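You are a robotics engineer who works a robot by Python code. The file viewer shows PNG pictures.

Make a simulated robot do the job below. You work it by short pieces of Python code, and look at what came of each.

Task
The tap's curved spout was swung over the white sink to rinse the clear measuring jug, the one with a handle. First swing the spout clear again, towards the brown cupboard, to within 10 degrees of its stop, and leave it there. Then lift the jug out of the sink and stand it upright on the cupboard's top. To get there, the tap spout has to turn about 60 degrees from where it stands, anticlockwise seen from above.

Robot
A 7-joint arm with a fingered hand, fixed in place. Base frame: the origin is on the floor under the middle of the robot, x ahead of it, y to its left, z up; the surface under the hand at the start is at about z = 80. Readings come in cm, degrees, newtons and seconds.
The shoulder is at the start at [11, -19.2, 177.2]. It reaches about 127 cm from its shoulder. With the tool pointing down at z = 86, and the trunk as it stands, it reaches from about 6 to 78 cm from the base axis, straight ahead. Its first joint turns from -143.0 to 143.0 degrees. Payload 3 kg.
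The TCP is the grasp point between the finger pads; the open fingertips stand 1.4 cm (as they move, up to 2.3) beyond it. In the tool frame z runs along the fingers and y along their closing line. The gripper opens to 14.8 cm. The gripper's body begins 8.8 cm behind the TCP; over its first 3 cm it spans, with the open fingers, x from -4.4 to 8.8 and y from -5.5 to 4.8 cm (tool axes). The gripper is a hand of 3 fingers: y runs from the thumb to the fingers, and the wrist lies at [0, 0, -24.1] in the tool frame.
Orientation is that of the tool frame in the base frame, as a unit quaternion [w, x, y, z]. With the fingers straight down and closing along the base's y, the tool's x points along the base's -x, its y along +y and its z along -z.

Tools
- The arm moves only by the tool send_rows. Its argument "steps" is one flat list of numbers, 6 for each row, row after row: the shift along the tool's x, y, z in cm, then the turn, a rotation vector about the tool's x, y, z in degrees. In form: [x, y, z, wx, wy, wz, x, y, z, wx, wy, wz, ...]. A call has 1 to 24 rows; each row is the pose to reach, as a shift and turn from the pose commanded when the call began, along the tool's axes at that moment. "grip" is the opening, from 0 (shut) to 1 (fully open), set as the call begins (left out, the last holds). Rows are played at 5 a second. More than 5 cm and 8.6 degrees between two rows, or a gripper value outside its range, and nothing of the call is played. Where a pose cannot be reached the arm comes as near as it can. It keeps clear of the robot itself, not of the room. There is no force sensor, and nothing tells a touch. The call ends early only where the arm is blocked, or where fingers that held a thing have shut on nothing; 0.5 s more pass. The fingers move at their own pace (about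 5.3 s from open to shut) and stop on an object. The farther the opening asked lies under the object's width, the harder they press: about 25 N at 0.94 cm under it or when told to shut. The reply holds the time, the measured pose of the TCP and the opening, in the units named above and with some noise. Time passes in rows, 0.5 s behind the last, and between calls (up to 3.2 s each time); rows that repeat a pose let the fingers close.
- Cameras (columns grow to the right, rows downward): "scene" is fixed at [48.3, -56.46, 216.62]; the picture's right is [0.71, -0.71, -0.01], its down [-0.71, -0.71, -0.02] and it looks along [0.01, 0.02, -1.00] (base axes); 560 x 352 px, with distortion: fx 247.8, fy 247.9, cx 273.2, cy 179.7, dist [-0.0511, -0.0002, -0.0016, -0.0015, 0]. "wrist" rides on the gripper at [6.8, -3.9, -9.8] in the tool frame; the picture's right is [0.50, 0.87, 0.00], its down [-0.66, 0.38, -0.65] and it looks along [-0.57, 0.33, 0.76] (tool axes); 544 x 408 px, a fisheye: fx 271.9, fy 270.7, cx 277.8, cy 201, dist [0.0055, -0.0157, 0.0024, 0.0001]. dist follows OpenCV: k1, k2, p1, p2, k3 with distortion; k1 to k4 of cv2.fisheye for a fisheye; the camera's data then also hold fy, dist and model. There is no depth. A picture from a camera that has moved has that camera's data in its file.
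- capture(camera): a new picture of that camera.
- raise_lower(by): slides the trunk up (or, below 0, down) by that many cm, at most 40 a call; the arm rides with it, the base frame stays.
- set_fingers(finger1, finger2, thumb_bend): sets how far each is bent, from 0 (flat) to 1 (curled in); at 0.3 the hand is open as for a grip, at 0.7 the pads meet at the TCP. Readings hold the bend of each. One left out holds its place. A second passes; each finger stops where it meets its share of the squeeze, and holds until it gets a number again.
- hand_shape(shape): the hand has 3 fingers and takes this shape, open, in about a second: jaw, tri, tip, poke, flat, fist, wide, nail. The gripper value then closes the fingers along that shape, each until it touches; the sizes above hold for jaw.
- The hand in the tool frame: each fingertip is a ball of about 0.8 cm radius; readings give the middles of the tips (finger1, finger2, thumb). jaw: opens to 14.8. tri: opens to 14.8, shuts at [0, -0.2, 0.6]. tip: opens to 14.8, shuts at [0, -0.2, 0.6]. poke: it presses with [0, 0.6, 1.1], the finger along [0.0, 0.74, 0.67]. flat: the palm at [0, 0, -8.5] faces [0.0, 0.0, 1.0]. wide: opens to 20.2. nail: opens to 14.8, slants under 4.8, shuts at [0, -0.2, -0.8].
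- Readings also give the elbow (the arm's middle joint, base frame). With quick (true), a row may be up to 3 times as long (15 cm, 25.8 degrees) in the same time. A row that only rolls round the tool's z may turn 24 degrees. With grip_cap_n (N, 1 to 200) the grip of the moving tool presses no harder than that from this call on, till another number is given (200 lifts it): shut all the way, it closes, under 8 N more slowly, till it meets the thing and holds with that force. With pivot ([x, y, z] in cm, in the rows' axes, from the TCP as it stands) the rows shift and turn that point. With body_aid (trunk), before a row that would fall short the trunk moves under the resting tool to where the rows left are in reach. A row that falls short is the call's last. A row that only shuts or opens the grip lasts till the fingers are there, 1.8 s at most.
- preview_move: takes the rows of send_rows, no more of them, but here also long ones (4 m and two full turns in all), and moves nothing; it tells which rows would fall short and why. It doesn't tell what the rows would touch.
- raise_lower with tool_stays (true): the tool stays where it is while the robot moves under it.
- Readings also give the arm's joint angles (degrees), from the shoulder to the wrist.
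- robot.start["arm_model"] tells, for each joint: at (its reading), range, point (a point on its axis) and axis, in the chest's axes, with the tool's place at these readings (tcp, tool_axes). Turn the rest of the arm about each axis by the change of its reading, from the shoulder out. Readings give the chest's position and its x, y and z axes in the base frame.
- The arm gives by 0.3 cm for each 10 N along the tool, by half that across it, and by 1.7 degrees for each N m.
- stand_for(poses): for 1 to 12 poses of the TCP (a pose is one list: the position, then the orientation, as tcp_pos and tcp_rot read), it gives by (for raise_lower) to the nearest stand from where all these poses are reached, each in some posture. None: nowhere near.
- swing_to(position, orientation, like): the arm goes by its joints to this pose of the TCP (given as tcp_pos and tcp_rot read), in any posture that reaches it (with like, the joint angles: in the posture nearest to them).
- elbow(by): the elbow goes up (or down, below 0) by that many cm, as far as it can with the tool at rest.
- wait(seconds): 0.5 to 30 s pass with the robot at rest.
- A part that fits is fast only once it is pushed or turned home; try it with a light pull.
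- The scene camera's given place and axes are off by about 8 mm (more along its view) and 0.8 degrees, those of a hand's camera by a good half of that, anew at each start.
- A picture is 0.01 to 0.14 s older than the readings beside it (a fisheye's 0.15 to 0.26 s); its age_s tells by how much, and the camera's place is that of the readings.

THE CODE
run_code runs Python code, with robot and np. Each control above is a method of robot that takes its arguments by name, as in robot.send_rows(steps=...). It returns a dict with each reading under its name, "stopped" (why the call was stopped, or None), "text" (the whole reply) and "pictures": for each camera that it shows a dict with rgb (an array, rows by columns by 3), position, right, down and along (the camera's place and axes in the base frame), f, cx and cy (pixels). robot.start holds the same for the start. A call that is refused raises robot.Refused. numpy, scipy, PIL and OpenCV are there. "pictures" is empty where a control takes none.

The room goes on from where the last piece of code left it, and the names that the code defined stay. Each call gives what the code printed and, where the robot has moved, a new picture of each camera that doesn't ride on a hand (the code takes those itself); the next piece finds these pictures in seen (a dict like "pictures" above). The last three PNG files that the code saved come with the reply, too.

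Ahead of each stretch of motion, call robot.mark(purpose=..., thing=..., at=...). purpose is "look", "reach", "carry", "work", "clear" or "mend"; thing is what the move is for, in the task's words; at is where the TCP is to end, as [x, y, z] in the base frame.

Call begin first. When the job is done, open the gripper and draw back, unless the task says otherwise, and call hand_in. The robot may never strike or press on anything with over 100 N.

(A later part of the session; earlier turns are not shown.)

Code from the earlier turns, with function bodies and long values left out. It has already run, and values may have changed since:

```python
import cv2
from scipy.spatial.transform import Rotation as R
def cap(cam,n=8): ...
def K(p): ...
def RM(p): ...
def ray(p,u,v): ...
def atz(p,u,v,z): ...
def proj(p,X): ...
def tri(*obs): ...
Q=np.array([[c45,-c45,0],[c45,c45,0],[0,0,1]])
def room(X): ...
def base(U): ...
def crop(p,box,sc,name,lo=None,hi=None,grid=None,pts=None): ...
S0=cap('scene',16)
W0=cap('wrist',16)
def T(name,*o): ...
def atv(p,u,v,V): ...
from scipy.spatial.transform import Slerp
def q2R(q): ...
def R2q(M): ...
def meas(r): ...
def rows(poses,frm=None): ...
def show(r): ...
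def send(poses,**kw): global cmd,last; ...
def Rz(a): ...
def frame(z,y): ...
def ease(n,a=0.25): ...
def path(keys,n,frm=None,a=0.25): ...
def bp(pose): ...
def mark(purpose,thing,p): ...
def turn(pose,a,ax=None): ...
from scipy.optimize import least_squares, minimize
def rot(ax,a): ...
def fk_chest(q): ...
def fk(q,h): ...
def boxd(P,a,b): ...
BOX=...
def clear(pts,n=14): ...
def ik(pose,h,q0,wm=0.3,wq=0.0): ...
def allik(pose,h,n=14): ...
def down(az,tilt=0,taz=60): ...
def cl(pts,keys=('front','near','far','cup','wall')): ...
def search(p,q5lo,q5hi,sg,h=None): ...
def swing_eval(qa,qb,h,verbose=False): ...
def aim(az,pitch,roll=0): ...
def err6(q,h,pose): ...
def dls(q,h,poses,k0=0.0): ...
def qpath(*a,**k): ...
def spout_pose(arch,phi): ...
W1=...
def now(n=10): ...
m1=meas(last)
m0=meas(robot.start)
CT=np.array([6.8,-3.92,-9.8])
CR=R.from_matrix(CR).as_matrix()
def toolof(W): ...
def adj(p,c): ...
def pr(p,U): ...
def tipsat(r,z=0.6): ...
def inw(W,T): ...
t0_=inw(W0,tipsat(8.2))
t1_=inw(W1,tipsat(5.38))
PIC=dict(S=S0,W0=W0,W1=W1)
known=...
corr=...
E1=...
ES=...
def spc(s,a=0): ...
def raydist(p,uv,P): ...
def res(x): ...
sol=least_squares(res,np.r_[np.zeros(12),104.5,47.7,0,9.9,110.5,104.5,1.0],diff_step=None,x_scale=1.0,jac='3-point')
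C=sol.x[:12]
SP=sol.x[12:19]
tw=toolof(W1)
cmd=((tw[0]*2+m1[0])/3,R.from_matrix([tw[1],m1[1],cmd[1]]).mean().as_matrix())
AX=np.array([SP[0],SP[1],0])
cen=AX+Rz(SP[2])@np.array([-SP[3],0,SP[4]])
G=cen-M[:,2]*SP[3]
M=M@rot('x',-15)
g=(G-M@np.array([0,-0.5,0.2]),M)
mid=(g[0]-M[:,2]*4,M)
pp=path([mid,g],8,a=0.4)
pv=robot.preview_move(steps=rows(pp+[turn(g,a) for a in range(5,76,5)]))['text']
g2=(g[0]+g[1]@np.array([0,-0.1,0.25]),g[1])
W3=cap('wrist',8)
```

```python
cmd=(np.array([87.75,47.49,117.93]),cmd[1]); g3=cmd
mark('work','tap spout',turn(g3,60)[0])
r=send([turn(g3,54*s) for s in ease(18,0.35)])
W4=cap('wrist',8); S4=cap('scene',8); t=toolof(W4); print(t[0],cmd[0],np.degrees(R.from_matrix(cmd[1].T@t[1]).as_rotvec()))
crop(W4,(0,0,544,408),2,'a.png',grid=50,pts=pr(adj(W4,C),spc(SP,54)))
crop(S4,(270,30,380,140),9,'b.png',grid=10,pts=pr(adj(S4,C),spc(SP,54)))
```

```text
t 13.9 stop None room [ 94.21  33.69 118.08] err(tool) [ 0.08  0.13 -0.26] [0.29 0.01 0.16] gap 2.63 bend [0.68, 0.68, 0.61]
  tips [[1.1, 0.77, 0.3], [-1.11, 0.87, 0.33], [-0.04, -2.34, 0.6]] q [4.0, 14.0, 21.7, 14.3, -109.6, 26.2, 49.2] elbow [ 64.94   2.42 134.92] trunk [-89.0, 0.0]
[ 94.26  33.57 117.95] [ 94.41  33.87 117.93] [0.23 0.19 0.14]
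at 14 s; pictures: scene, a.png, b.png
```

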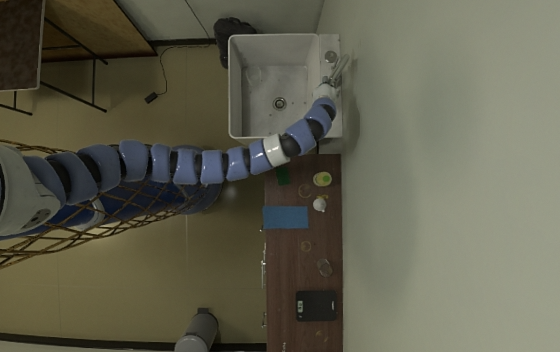

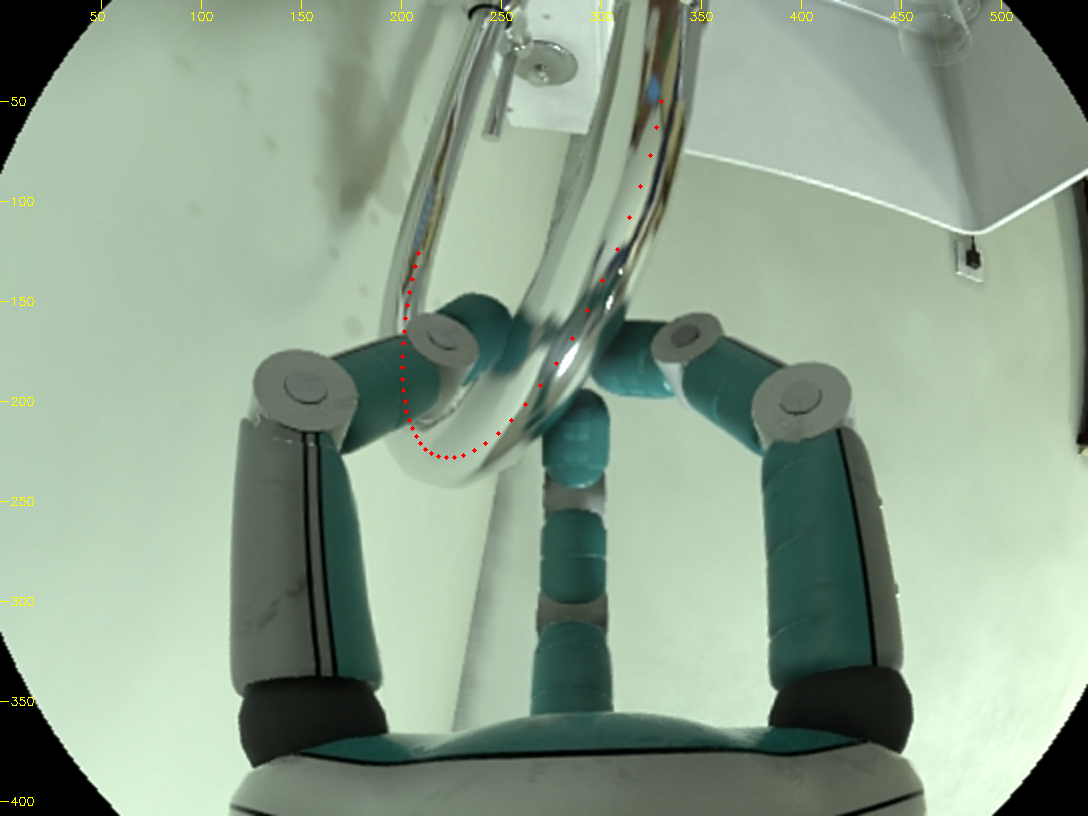

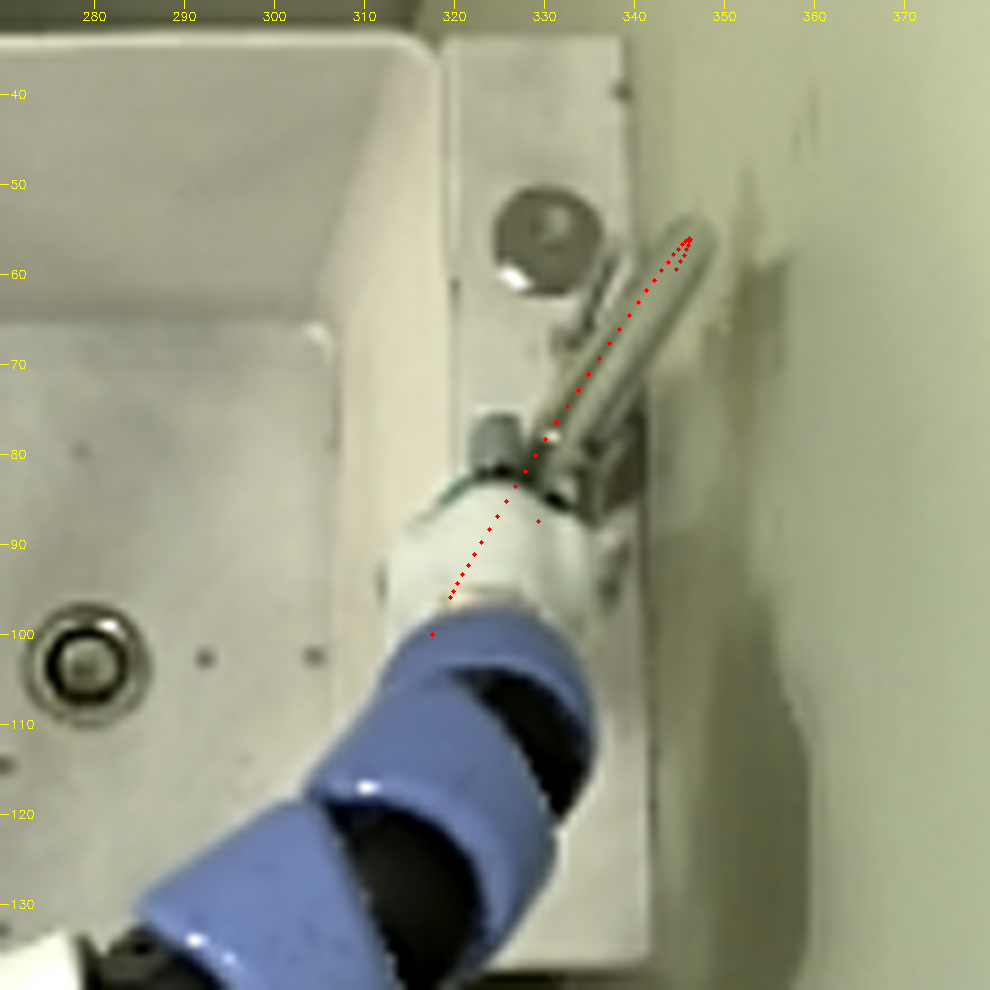

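```python
def spang(W):
    p,M=toolof(W); d=p-AX; d0=toolof(W3)[0]-AX
    return (np.degrees(np.arctan2(d[1],d[0])-np.arctan2(d0[1],d0[0])))%360
print(spang(W4)); ang=54; lag0=54-spang(W4)
for nxt in (57.5,60.5,63.5,66):
    r=send([turn(g3,ang+(nxt-ang)*s) for s in (.35,.7,1)]); ang=nxt
    W5=cap('wrist',3); a=spang(W5); ty=np.array(r['fingertips'])[:2,1].mean(); print(ang,a,ty)
    if r['stopped'] or ang-a-lag0>0.7 or ty>1.1: break
S5=cap('scene',8)
crop(W5,(0,0,544,408),2,'a.png',grid=50,pts=pr(adj(W5,C),spc(SP,a)))
crop(S5,(270,30,380,140),9,'b.png',grid=10,pts=pr(adj(S5,C),spc(SP,a)))
```

```text
54.281017599306665
t 15.1 stop None room [ 94.94  33.07 118.12] err(tool) [ 0.1   0.23 -0.32] [-0.08 -0.03  0.13] gap 2.66 bend [0.68, 0.68, 0.61]
  tips [[1.1, 0.77, 0.3], [-1.11, 0.87, 0.33], [-0.04, -2.34, 0.6]] q [5.5, 15.4, 20.7, 12.8, -110.1, 27.2, 42.0] elbow [ 66.08   3.01 135.56] trunk [-89.0, 0.0]
57.5 57.27287359785072 0.8200000000000001
t 16.1 stop None room [ 95.43  32.75 117.97] err(tool) [ 0.2   0.5  -0.13] [0.09 0.21 0.19] gap 2.61 bend [0.68, 0.68, 0.61]
  tips [[1.11, 0.97, 0.24], [-0.92, 0.95, 0.41], [-0.04, -2.34, 0.6]] q [6.3, 16.7, 20.0, 11.3, -111.5, 28.1, 36.3] elbow [ 67.61   3.24 136.69] trunk [-89.0, 0.0]
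60.5 59.62935399564469 0.96
at 16 s; pictures: scene, a.png, b.png
```

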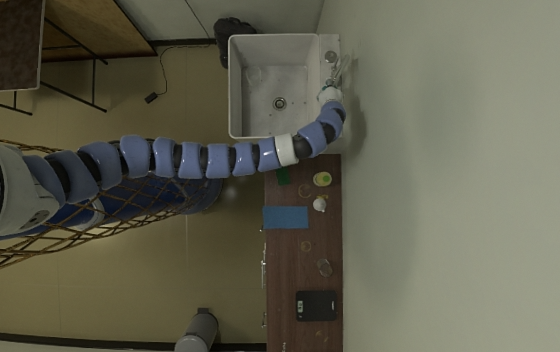

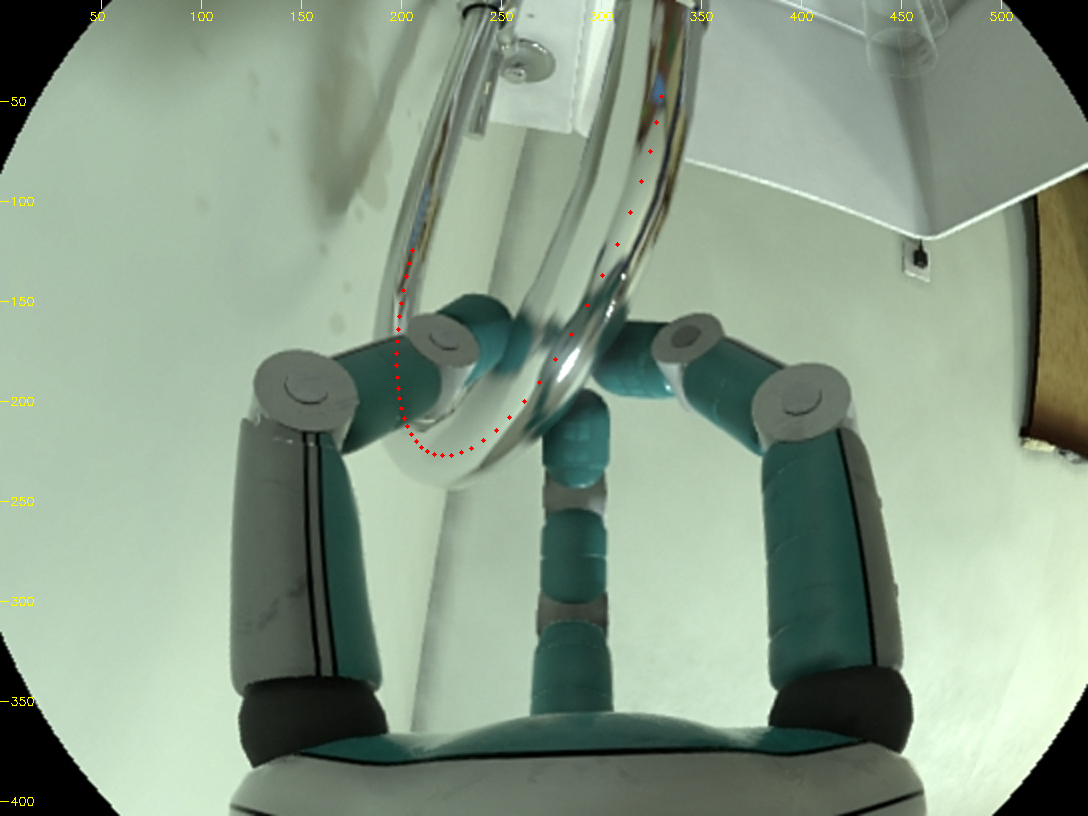

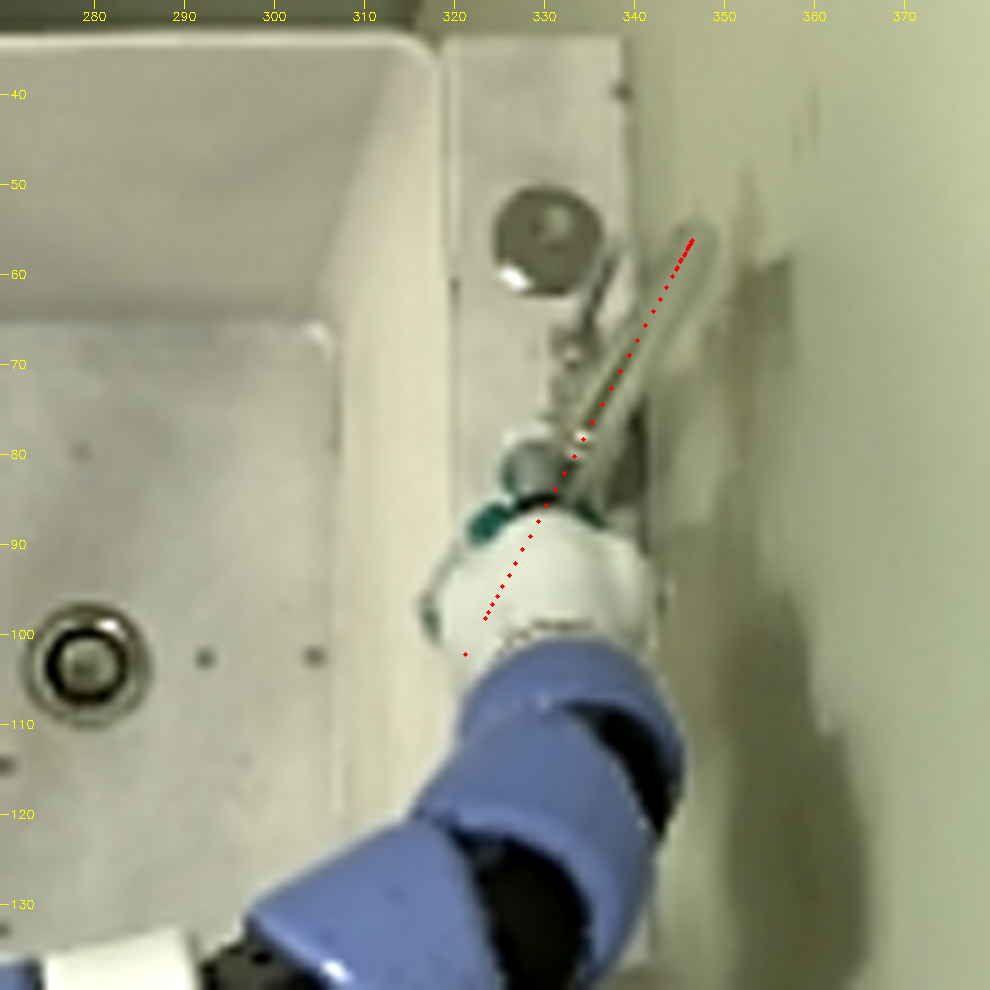

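```python
W5=cap('wrist',10)
def shift(A,B,box,m=8):
    x0,y0,x1,y1=box; a=A['rgb'].mean(2).astype(np.float32); b=B['rgb'].mean(2).astype(np.float32)
    up=lambda z:cv2.resize(z,None,fx=8,fy=8,interpolation=cv2.INTER_CUBIC)
    my=min(m,y0)
    rr=cv2.matchTemplate(up(b[y0-my:y1+m,x0-m:x1+m]),up(a[y0:y1,x0:x1]),cv2.TM_CCOEFF_NORMED)
    _,mx,_,l=cv2.minMaxLoc(rr); return (l[0]/8-m,l[1]/8-my,round(mx,2))
for n,b in dict(collar=(231,2,247,16),rear=(200,85,225,125),front=(315,20,340,70),f1=(325,150,425,220),f2=(275,200,305,300),thumb=(120,150,240,220)).items(): print(n,shift(W4,W3,b),shift(W4,W5,b))
a=np.hstack([W['rgb'][0:130,195:265] for W in (W3,W4,W5)]); crop(dict(rgb=a),(0,0,210,130),6,'a.png')
crop(W5,(410,0,500,60),12,'b.png',grid=10)
crop(W4,(430,0,520,60),12,'c.png',grid=10)
```

```text
collar (-0.125, 0.5, 0.76) (-2.5, -0.25, 0.89)
rear (-3.25, -3.75, 0.71) (-2.375, 0.25, 0.96)
front (-8.0, -4.75, 0.42) (2.25, 0.625, 0.95)
f1 (1.5, 3.625, 0.94) (0.0, 0.25, 1.0)
f2 (3.0, 1.875, 0.79) (0.125, 0.125, 0.99)
thumb (1.5, 0.75, 0.96) (0.125, 0.125, 0.98)
at 16 s; pictures: a.png, b.png, c.png
```

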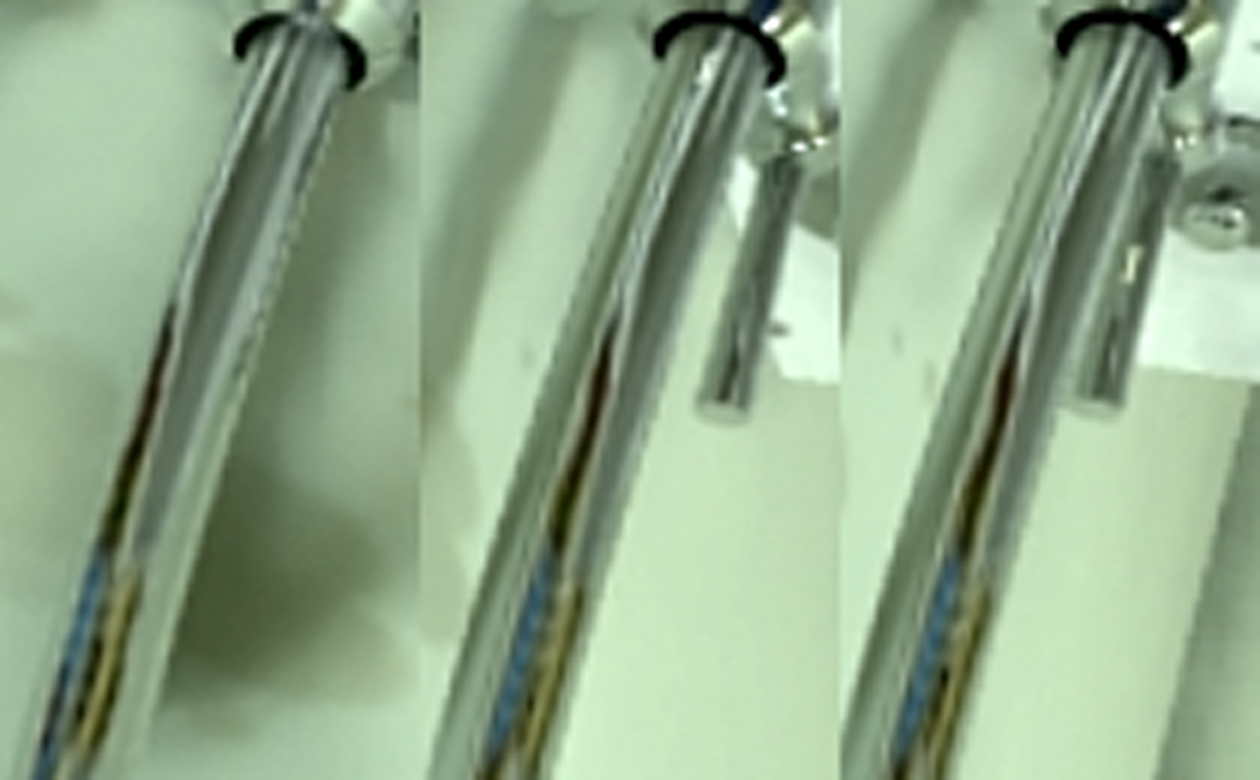

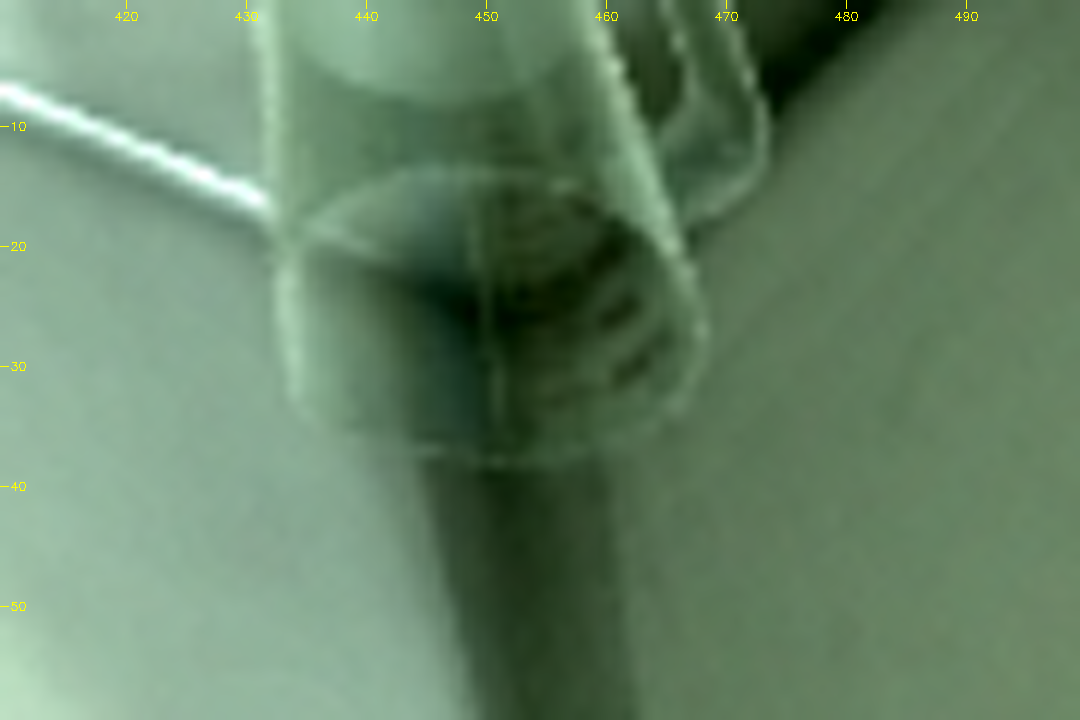

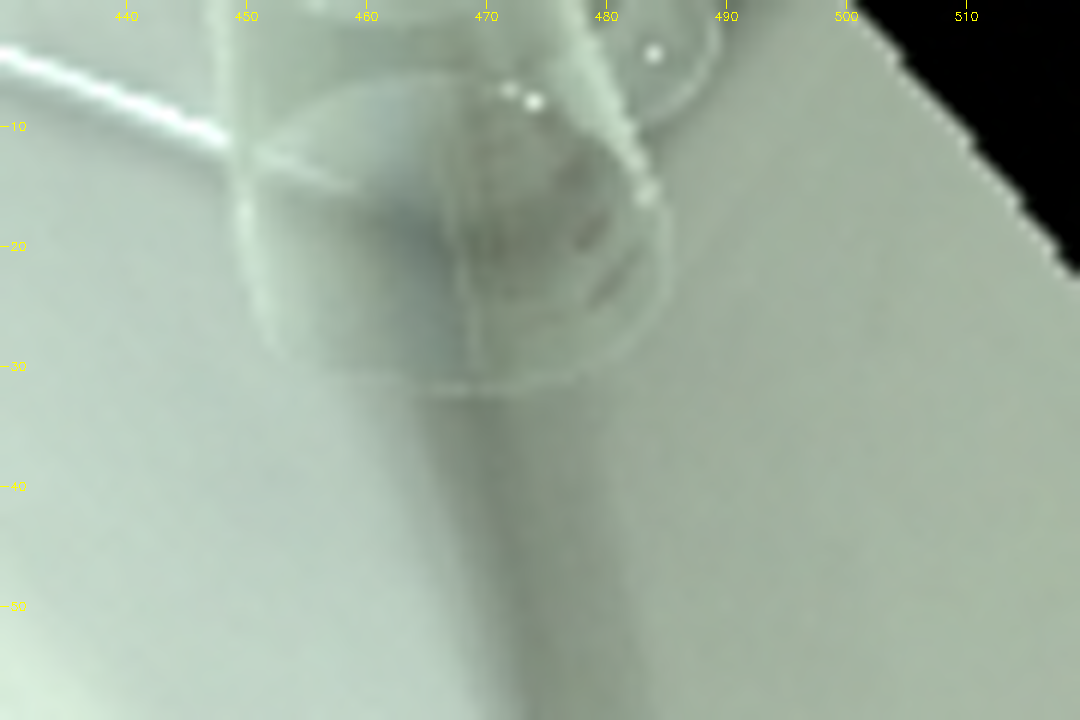

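```python
r=send([turn(g3,60.9),turn(g3,61.3)]); ang=61.3
W6=cap('wrist',10); print(spang(W6))
for n,b in dict(collar=(229,2,245,16),rear=(198,85,223,125),front=(315,20,340,70),f1=(325,150,425,220),f2=(275,200,305,300),socket=(448,115,468,142)).items(): print(n,shift(W5,W6,b))
S6=cap('scene',12)
print(shift(S5,S6,(328,62,346,82),4))
```

```text
t 17.0 stop None room [ 95.71  32.67 117.93] err(tool) [ 0.18  0.43 -0.07] [-0.09  0.34 -0.05] gap 2.6 bend [0.68, 0.68, 0.62]
  tips [[1.11, 0.95, 0.33], [-1.07, 1.0, 0.41], [0.04, -2.17, 0.59]] q [6.7, 17.1, 19.7, 10.8, -112.1, 28.3, 34.2] elbow [ 68.09   3.49 137.3 ] trunk [-89.0, 0.0]
59.92496994270806
collar (-0.875, -0.25, 0.98)
rear (-1.25, -0.625, 0.98)
front (3.75, 2.125, 0.99)
f1 (1.25, 1.375, 0.99)
f2 (1.375, 0.875, 0.98)
socket (-4.375, 0.875, 0.98)
(0.0, 0.0, 1.0)
at 17 s; pictures: scene
```

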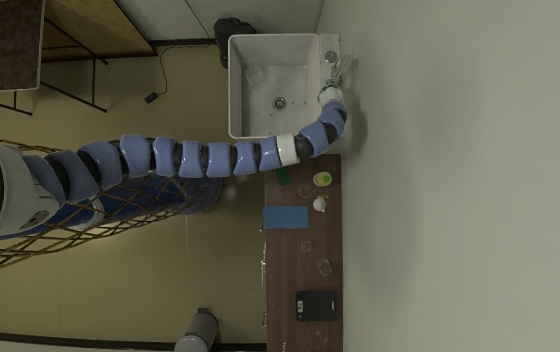

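```python
crop(W6,(405,0,495,60),12,'a.png',grid=5)
crop(W0,(360,220,420,280),16,'b.png',grid=5)
Sa=dict(S0); Sa['rgb']=(S0['rgb']*2+S4['rgb']+S5['rgb']+S6['rgb'])/5
crop(Sa,(238,58,270,98),24,'c.png',grid=5)
def circ(c,r,n=48):
    t=np.linspace(0,2*np.pi,n+1); return np.c_[c[0]+r*np.cos(t),c[1]+r*np.sin(t),0*t+c[2]]
rim5=[(434,20),(440,15.3),(447,13.8),(455,14.5),(461,17),(466,22),(468,27),(466,33),(460,37),(452,38),(445,36.8),(433.3,26)]
rimS=[(260,72),(245.6,72),(253,79.3)]
def f(x):
    P=circ(x[:3],x[3]); return [raydist(adj(W5,C),e,P) for e in rim5]+[raydist(adj(S0,C),e,P) for e in rimS]
s=least_squares(f,[61,63,66,4.7]); print(s.x,s.fun)
print(room(tri((adj(W5,C),450.5,26),(adj(S0,C),252.8,72),(adj(W0,C),392,259))[0]))
print(room(tri((adj(W5,C),462,118.5),(adj(S0,C),230.3,36.3))[0]),tri((adj(W5,C),462,118.5),(adj(S0,C),230.3,36.3))[1])
```

```text
[61.05 62.93 66.07  4.64] [0.13 0.09 0.06 0.08 0.09 0.01 0.09 0.11 0.11 0.04 0.02 0.01 0.19 0.25
 0.22]
[61.2  62.91 66.26]
[50.91 74.19 85.47] [0.0, 0.0]
at 17 s; pictures: a.png, b.png, c.png
```

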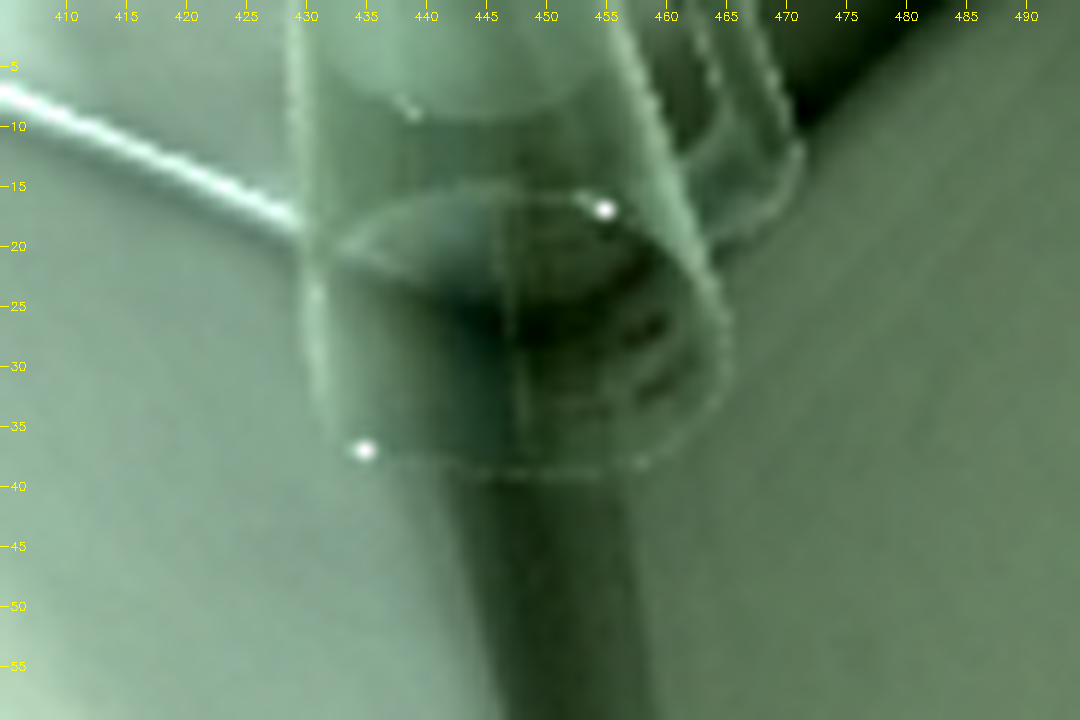

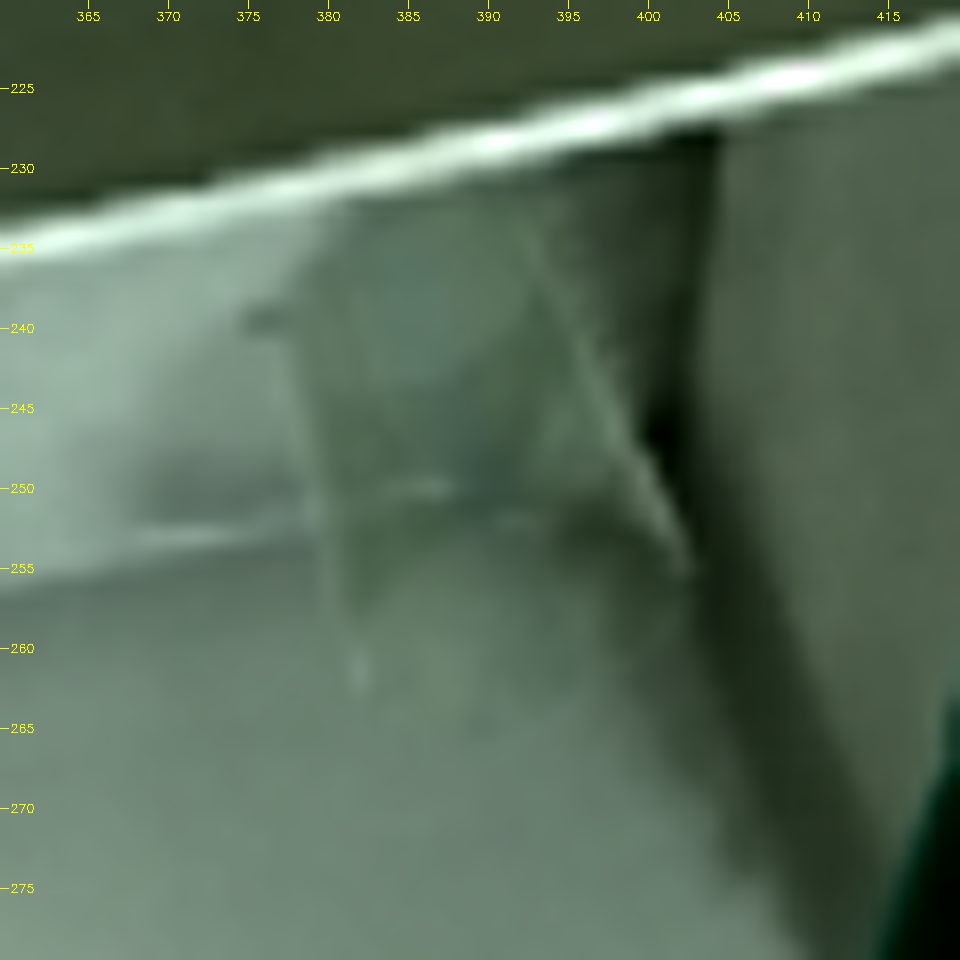

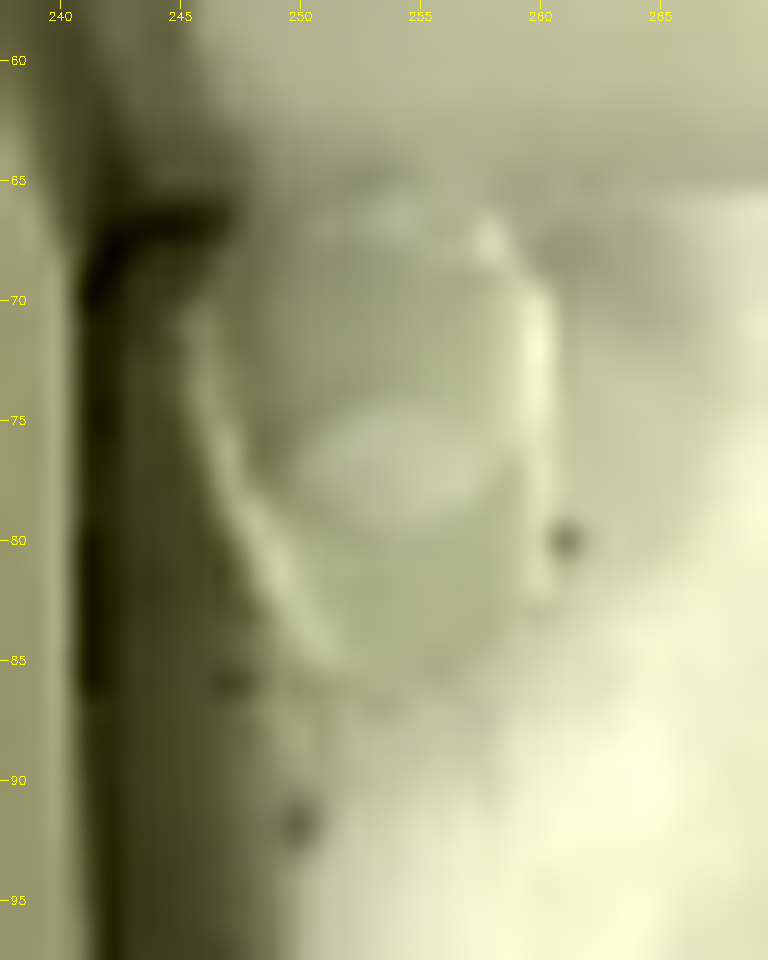

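```python
Sc=adj(S0,C)
print([room(atz(Sc,u,v,85.5)) for u,v in [(227.7,60),(227.7,110),(280,138.5),(280,33)]])
print([room(atz(Sc,u,v,54)) for u,v in [(241.3,80),(265,65.3),(254.5,80.3)]], room(atz(Sc,250,86,64)))
BOX.update(front=((48.8,18.5,50),(50.5,75.5,85.7)),near=((48.8,18.5,50),(110,20,85.7)),far=((48.8,73.8,50),(110,75.5,85.7)))
JC=np.array([61.1,62.9,66.1])
qn=np.array(last['joint angles'])
e=turn(g3,59.8); post=(e[0]-e[1][:,2]*7,e[1])
for tilt,taz in ((8,100),(10,90),(10,100),(10,115),(12,100),(12,115),(14,105)):
  for z in (102,96):
    J=(np.array([JC[0],JC[1],z]),down(158,tilt,taz))
    mid=(np.array([80,33,120.]),Slerp([0,1],R.from_matrix([post[1],J[1]]))(0.25).as_matrix())
    pp=qpath([post,mid,J],22)
    o=dls(qn,0,pp+[J]); print(tilt,taz,z,o[-1].round(1),cl(fk(o[-1,:7],63-z)[0]),robot.preview_move(steps=rows(pp))['text'].split('\n')[0][:150])
```

```text
[array([49.46, 61.04, 85.5 ]), array([49.29, 33.94, 85.5 ]), array([76.62, 18.31, 85.5 ]), array([77.65, 75.35, 85.5 ])]
[array([52.35, 63.47, 54.  ]), array([68.14, 73.06, 54.  ]), array([61.07, 63.06, 54.  ])] [59.07 55.25 64.  ]
8 100 102 [ -36.5   22.5   15.4    1.7 -162.2   24.1   70.5    0. ] [ 5.24 18.06  7.58 35.22 42.52] every row is in reach
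8 100 96 [ -35.1   23.8   14.    -2.4 -163.    20.    68.     2.9] [ 3.51 23.73  9.28 38.68 44.16] would fall short: row 21, 22 (row 21: joint 5 at its end (1 is at the shoulder); short by 0.7 cm and 0.0 degrees; the last pose is in reach with the t
10 90 102 [ -41.1   20.6   18.3    3.8 -157.    24.8   71.2    0. ] [ 4.65 15.72  8.24 33.64 43.1 ] every row is in reach
10 90 96 [ -29.    20.1   10.2    3.4 -163.2   22.6   73.6    0.9] [ 4.2  17.39  8.7  34.06 43.67] would fall short: row 22 (row 22: joint 5 at its end (1 is at the shoulder); short by 0.3 cm and 0.0 degrees; another posture of the arm reaches the l
10 100 102 [ -38.8   21.4   17.2    3.  -157.7   24.7   69.9    0. ] [ 5.34 16.37  8.19 33.85 42.37] every row is in reach
10 100 96 [ -24.    18.7    7.4    6.1 -164.2   24.9   75.6    1.9] [ 3.9  14.6   9.05 31.86 43.78] would fall short: row 22 (row 22: joint 5 at its end (1 is at the shoulder); short by 0.5 cm and 0.0 degrees; another posture of the arm reaches the l
10 115 102 [ -33.5   22.8   14.3    1.3 -160.2   24.2   68.6    0. ] [ 6.13 17.81  7.94 34.44 41.33] every row is in reach
10 115 96 [ -16.2   12.4    3.1   10.2 -163.3   31.7   79.7   29.7] [-4.74  3.68 21.13 23.92 50.27] would fall short: row 21, 22 (row 21: joint 5 at its end (1 is at the shoulder); short by 0.5 cm and 0.0 degrees; the last pose is in reach with the t
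12 100 102 [ -39.9   20.2   18.4    4.3 -153.4   25.2   70.     0. ] [ 5.45 14.48  8.8  32.24 42.23] every row is in reach
12 100 96 [ -24.3   22.2    8.1    0.1 -163.1   20.1   69.5    0. ] [ 5.45 19.79  8.8  34.92 42.23] every row is in reach
12 115 102 [ -35.    22.    15.7    2.2 -156.2   24.6   67.5    0. ] [ 6.39 16.48  8.5  33.26 40.99] every row is in reach
12 115 96 [ -18.4   25.7    4.9   -5.3 -164.4   17.2   66.4    1.8] [ 5.21 24.72  9.56 37.49 42.18] would fall short: row 22 (row 22: joint 5 at its end (1 is at the shoulder); short by 0.6 cm and 0.0 degrees; the last pose is in reach with the trunk
14 105 102 [ -38.9   19.6   18.5    4.9 -150.1   25.4   69.2    0. ] [ 5.93 13.25  9.32 30.92 41.59] every row is in reach
14 105 96 [ -25.    22.2    9.1   -0.  -159.3   20.    66.5    0. ] [ 5.93 19.52  9.32 34.34 41.59] every row is in reach
at 17 s; pictures: scene
```

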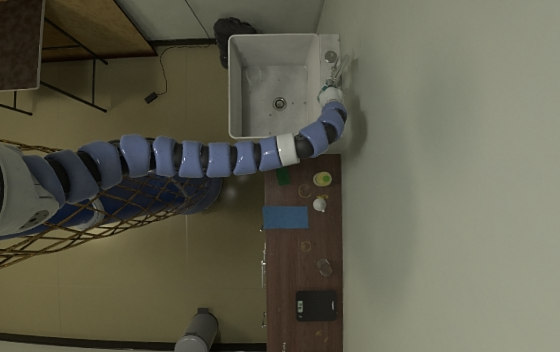

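```python
J=(np.array([JC[0],JC[1],102.]),down(160,10,100))
post=(e[0]-e[1][:,2]*6.5,e[1])
mid=(np.array([80,30,121.]),Slerp([0,1],R.from_matrix([post[1],J[1]]))(0.2).as_matrix())
pp=[e,e,e]+path([post,mid,J],21,frm=e,a=0.3)
def handpts(r=7.5):
    P=[]
    for d in ([.866,.5],[-.866,.5],[0,-1]):
        for rr,z in ((r,.6),(r+.3,-1.5),(r,-4),(5.5,-7),(4,-9)): P.append([d[0]*rr,d[1]*rr,z])
    return np.array(P+[[6.8,-3.9,-9.8],[8.8,-5.5,-9]])
SPC=spc(SP,59.5); SPC=np.vstack([SPC,(SPC[-1]+SPC[-2])/2])
d=[np.linalg.norm((p+handpts()@M.T)[:,None]-SPC[None],axis=2).min() for p,M in pp]; print(np.array(d))
pv=robot.preview_move(steps=rows(pp))['text']; print(pv)
if pv.startswith('every') and min(d)>3.5:
    mark('clear','tap spout',post[0])
    r=send(pp[:3],grip=0.9)
    mark('reach','measuring jug',[JC[0],JC[1],63])
    r=send(pp[3:])
    W7=cap('wrist',10); S7=cap('scene',8); print(toolof(W7)[0]); print(cl(fk(np.array(r['joint angles']),-39)[0]))
    crop(W7,(0,0,544,408),2,'a.png',grid=50,pts=pr(adj(W7,C),circ(JC,4.75,12)))
    crop(S7,(200,0,360,145),7,'b.png',grid=10,pts=pr(adj(S7,C),spc(SP,59.5)))
```

```text
max step 4.928846719358869 2.771649349531717
[ 4.79  4.79  4.79  4.89  5.62  7.37  8.43  7.64  6.3   7.81 10.02 11.86
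 13.86 16.06 18.32 20.79 23.56 26.53 29.67 32.74 34.65 36.25 37.29 37.65]
every row is in reach
fingertips at the last pose, as now bent (base frame): [[86.2, 1.9, 101.6], [88.2, 2.8, 101.9], [88.6, -0.5, 101.2]]
t 18.3 stop None room [ 95.53  33.05 118.03] err(tool) [-0.05  0.32 -0.01] [-0.02  0.01 -0.12] gap 12.01 bend [0.35, 0.35, 0.37]
  tips [[6.21, 3.74, 0.68], [-6.28, 3.69, 0.58], [-0.01, -7.37, 0.62]] q [6.0, 16.4, 20.2, 11.6, -111.0, 27.8, 37.3] elbow [ 67.15   3.24 137.01] trunk [-89.0, 0.0]
t 23.3 stop None room [ 60.75  62.92 102.02] err(tool) [ 0.1   0.33 -0.01] [-0.   -0.09 -0.06] gap 13.25 bend [0.34, 0.34, 0.34]
  tips [[6.41, 3.74, 0.58], [-6.57, 3.76, 0.55], [0.03, -7.53, 0.6]] q [-36.7, 19.7, 16.0, 5.7, -156.7, 26.4, 71.5] elbow [ 46.49  37.36 137.33] trunk [-89.0, 0.0]
[ 60.98  62.96 102.06]
[ 4.82 13.65  8.16 31.83 42.89]
at 23 s; pictures: scene, a.png, b.png
```

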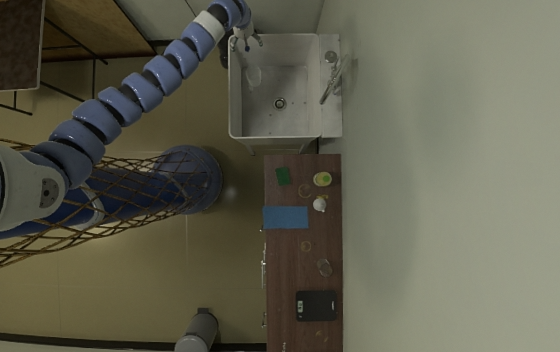

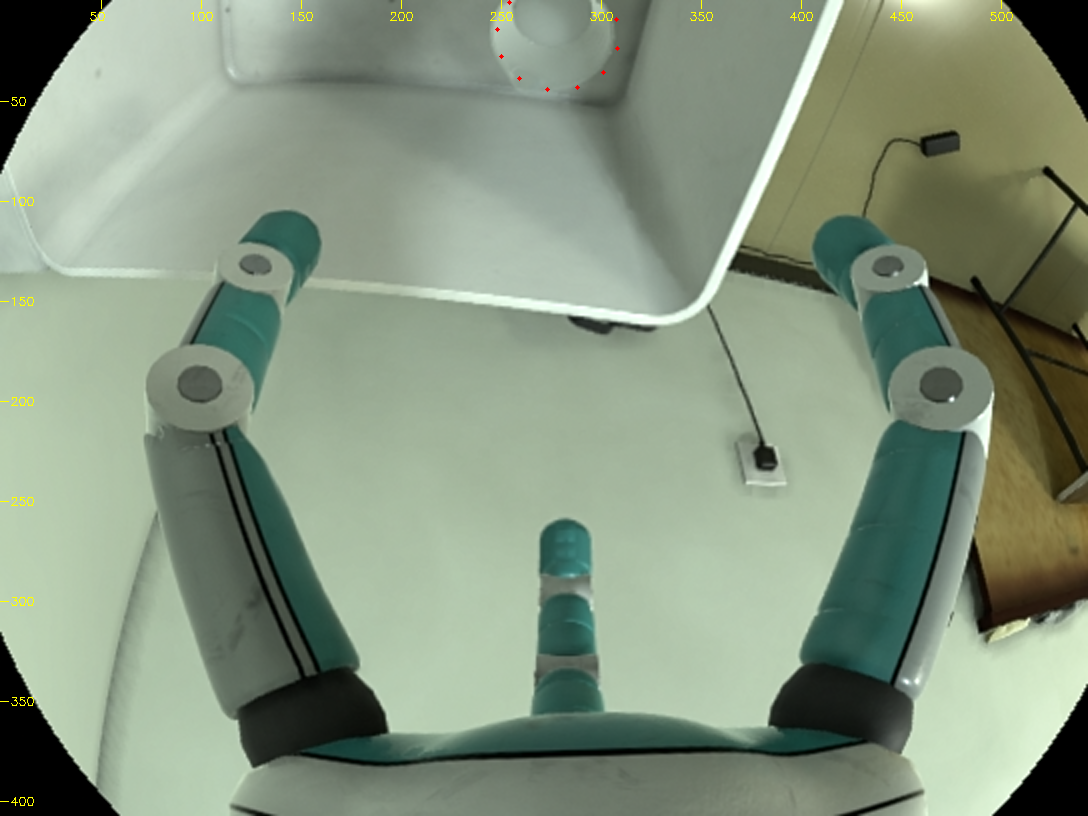

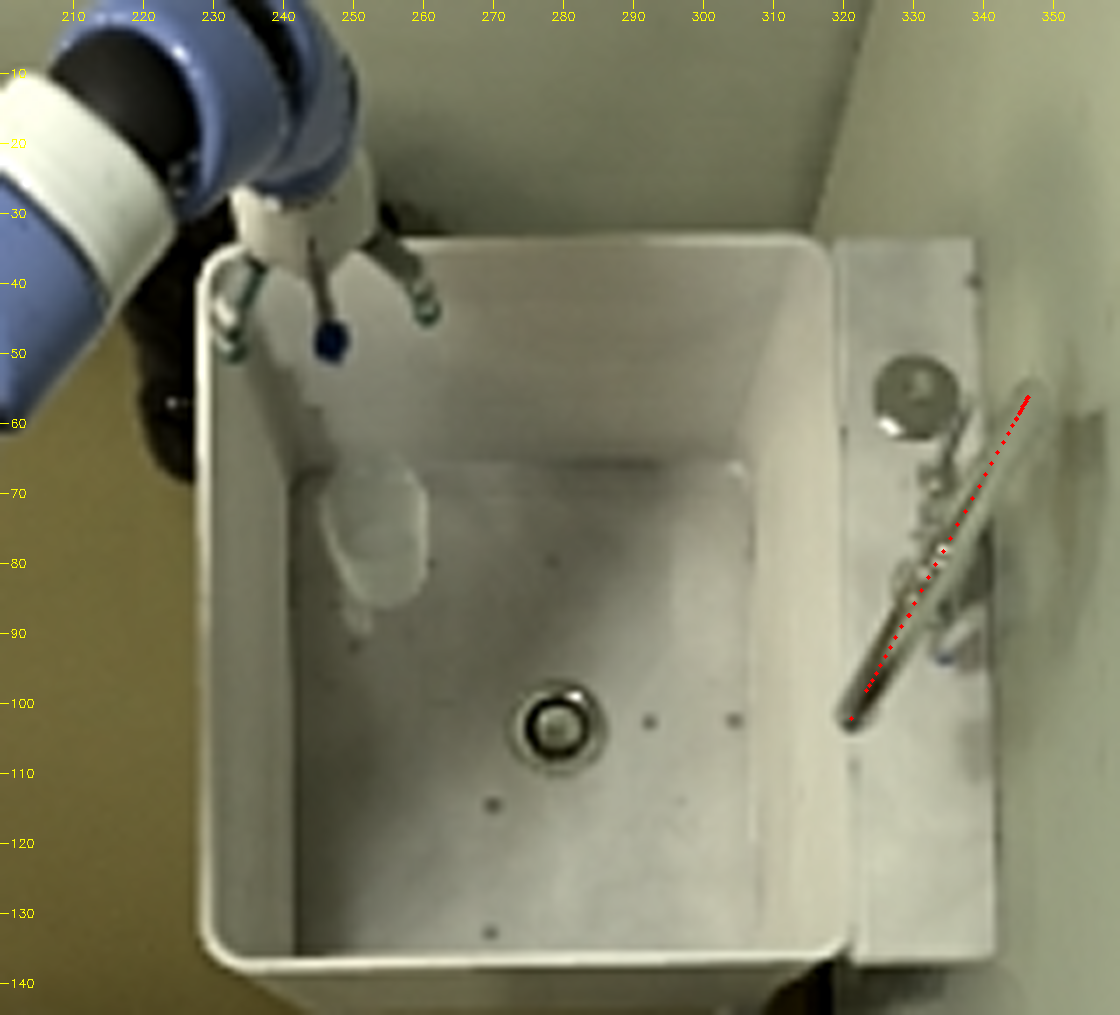

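```python
def trunk(by):
    global cmd,last
    r=robot.raise_lower(by=by); last=r; cmd=(cmd[0]+[0,0,by],cmd[1]); show(r); print(r['chest position'])
    if r['stopped']: print(r['text'])
    return r
r=trunk(-30)
W8=cap('wrist',12); S8=cap('scene',8); print(toolof(W8)[0])
crop(W8,(0,0,544,408),2,'a.png',grid=50,pts=pr(adj(W8,C),circ(JC,4.75,12)))
crop(W8,(170,0,390,190),5,'b.png',grid=10,lo=70)
```

```text
t 27.5 stop None room [60.82 62.97 72.19] err(tool) [ 0.01  0.3  -0.17] [-0.   -0.09 -0.06] gap 13.25 bend [0.34, 0.34, 0.34]
  tips [[6.41, 3.74, 0.58], [-6.57, 3.76, 0.55], [0.03, -7.53, 0.6]] q [-36.9, 19.8, 16.1, 5.6, -156.8, 26.3, 71.2] elbow [ 46.63  37.59 107.55] trunk [-59.0, 30.0]
[0.3, 0.02, 138.74]
[60.91 63.   72.05]
at 27 s; pictures: scene, a.png, b.png
```

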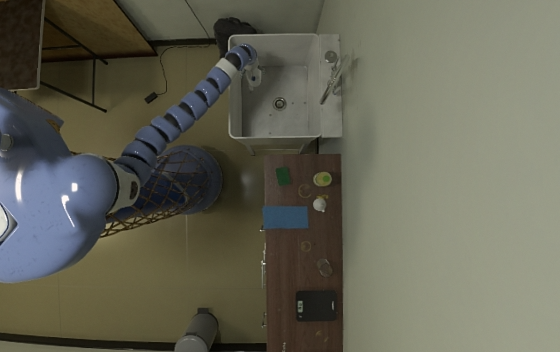

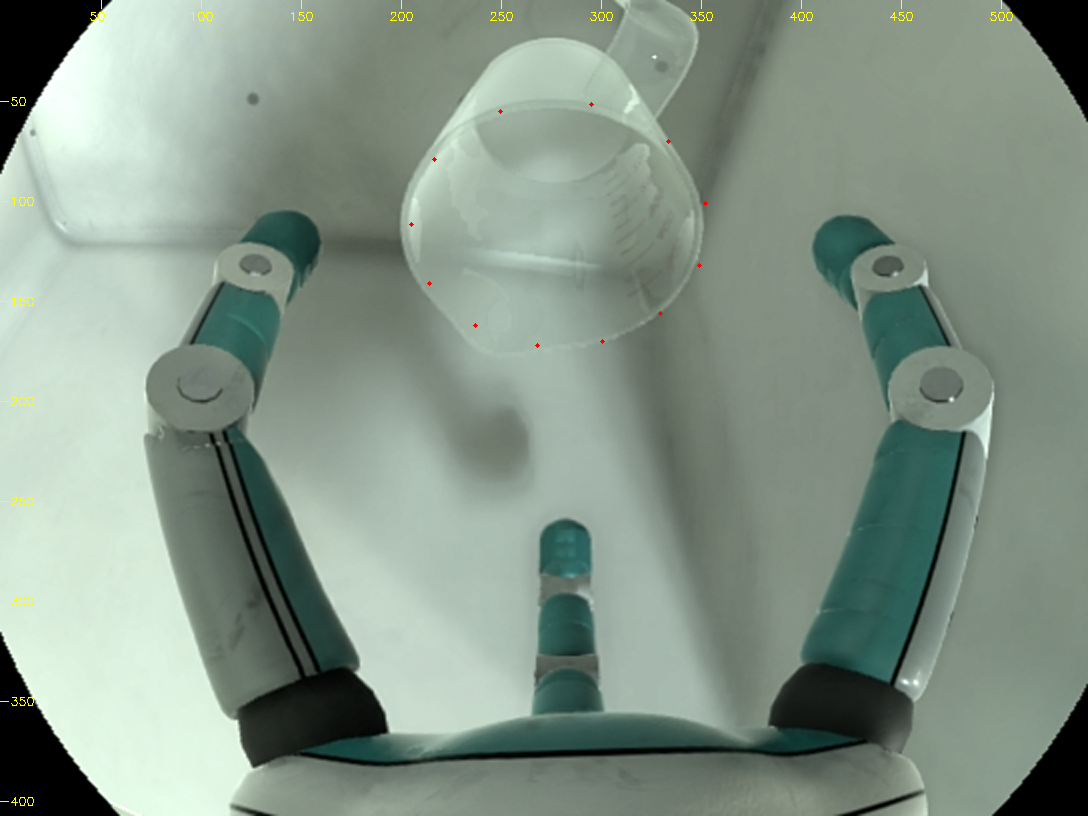

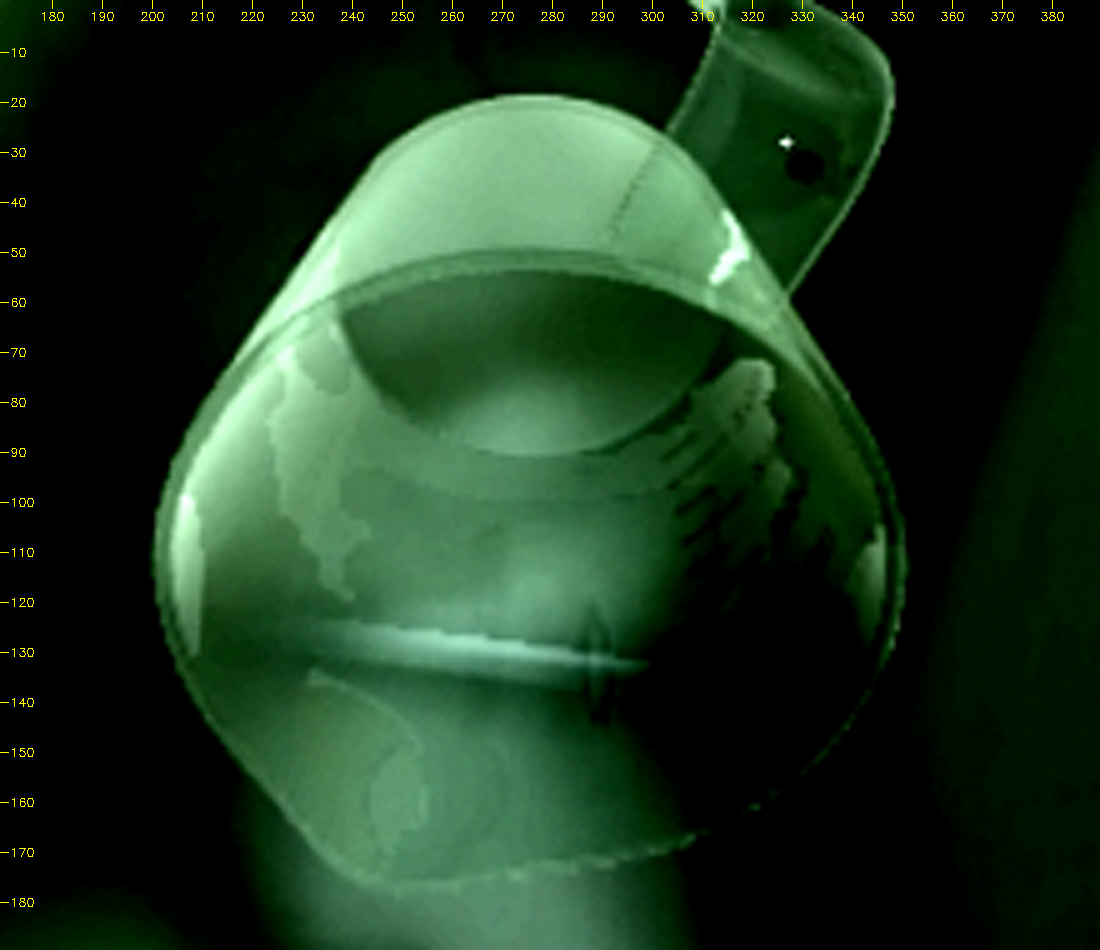

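```python
rim8=[(200.3,110),(204,90),(217,71),(237,58),(255,51.5),(275,49),(295,50.7),(312,56),(330,68),(344,86),(350.6,110),(347,132),(335,150),(321,161),(306,168),(203,128)]
A8=adj(W8,C); A7=adj(W7,C)
rim7=[(244.5,17),(306,20),(287,44.5),(299,37),(248,30)]
def f(x):
    P=circ(x[:3],x[3]); return [raydist(A8,e,P)*3 for e in rim8]+[raydist(adj(W5,C),e,P) for e in rim5]+[raydist(A7,e,P) for e in rim7]
s=least_squares(f,[61.2,63,66,4.8]); print(s.x,s.fun); JC=s.x[:3]; JR=s.x[3]
b8=[(276,18.3),(260,21),(247,29),(293,21),(306,29)]
s2=least_squares(lambda x:[raydist(A8,e,circ([JC[0],JC[1],x[0]],x[1])) for e in b8]+[raydist(A8,e,circ([JC[0],JC[1],x[0]+.3],x[1]-.2)) for e in [(277,90.5),(238,64),(250,82),(300,85)]],[54,3.8]); print(s2.x,s2.fun)
for q,z in (((244,176),66),((303,26),64.5),((313,6),64.5),((328,58),64.5),((347,24),64.5)):
    d=room(atz(A8,*q,z))-JC; print(q,np.hypot(*d[:2]),np.degrees(np.arctan2(d[1],d[0]))%360)
print(room(tri((A8,125.5,49),(Sc,278.8,79.7),(adj(W0,C),350.7,244.7))[0]),room(tri((A8,125.5,49),(Sc,278.8,79.7))[0]))
p,M=toolof(W8)
for t in p+np.array(last['fingertips'])@M.T: d=t-JC; print(t,np.hypot(*d[:2]),np.degrees(np.arctan2(d[1],d[0]))%360)
```

```text
[61.39 62.74 66.39  4.75] [0.06 0.1  0.09 0.07 0.09 0.04 0.04 0.1  0.03 0.04 0.07 0.   0.01 0.03
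 0.06 0.08 0.1  0.07 0.06 0.   0.04 0.   0.1  0.11 0.08 0.02 0.11 0.29
 0.25 0.2  0.3  0.15 0.27]
[54.92  3.99] [0.02 0.   0.02 0.03 0.04 0.05 0.04 0.02 0.1 ]
(244, 176) 5.930958501776831 75.55475005795778
(303, 26) 5.8212697758544 264.21822935310877
(313, 6) 7.1985671222491305 263.1093364654115
(328, 58) 4.805277864210627 238.1353122889497
(347, 24) 7.22681387318814 245.1657527515104
[77.12 62.98 54.35] [77.08 62.91 54.68]
[55.18 58.41 70.83] 7.5719935177478215 214.9410464925039
[59.62 70.44 72.82] 7.8990610312348215 102.9437656289975
[67.95 60.56 70.82] 6.915828717670171 341.61550511963696
at 27 s; pictures: none, as the robot has not moved
```

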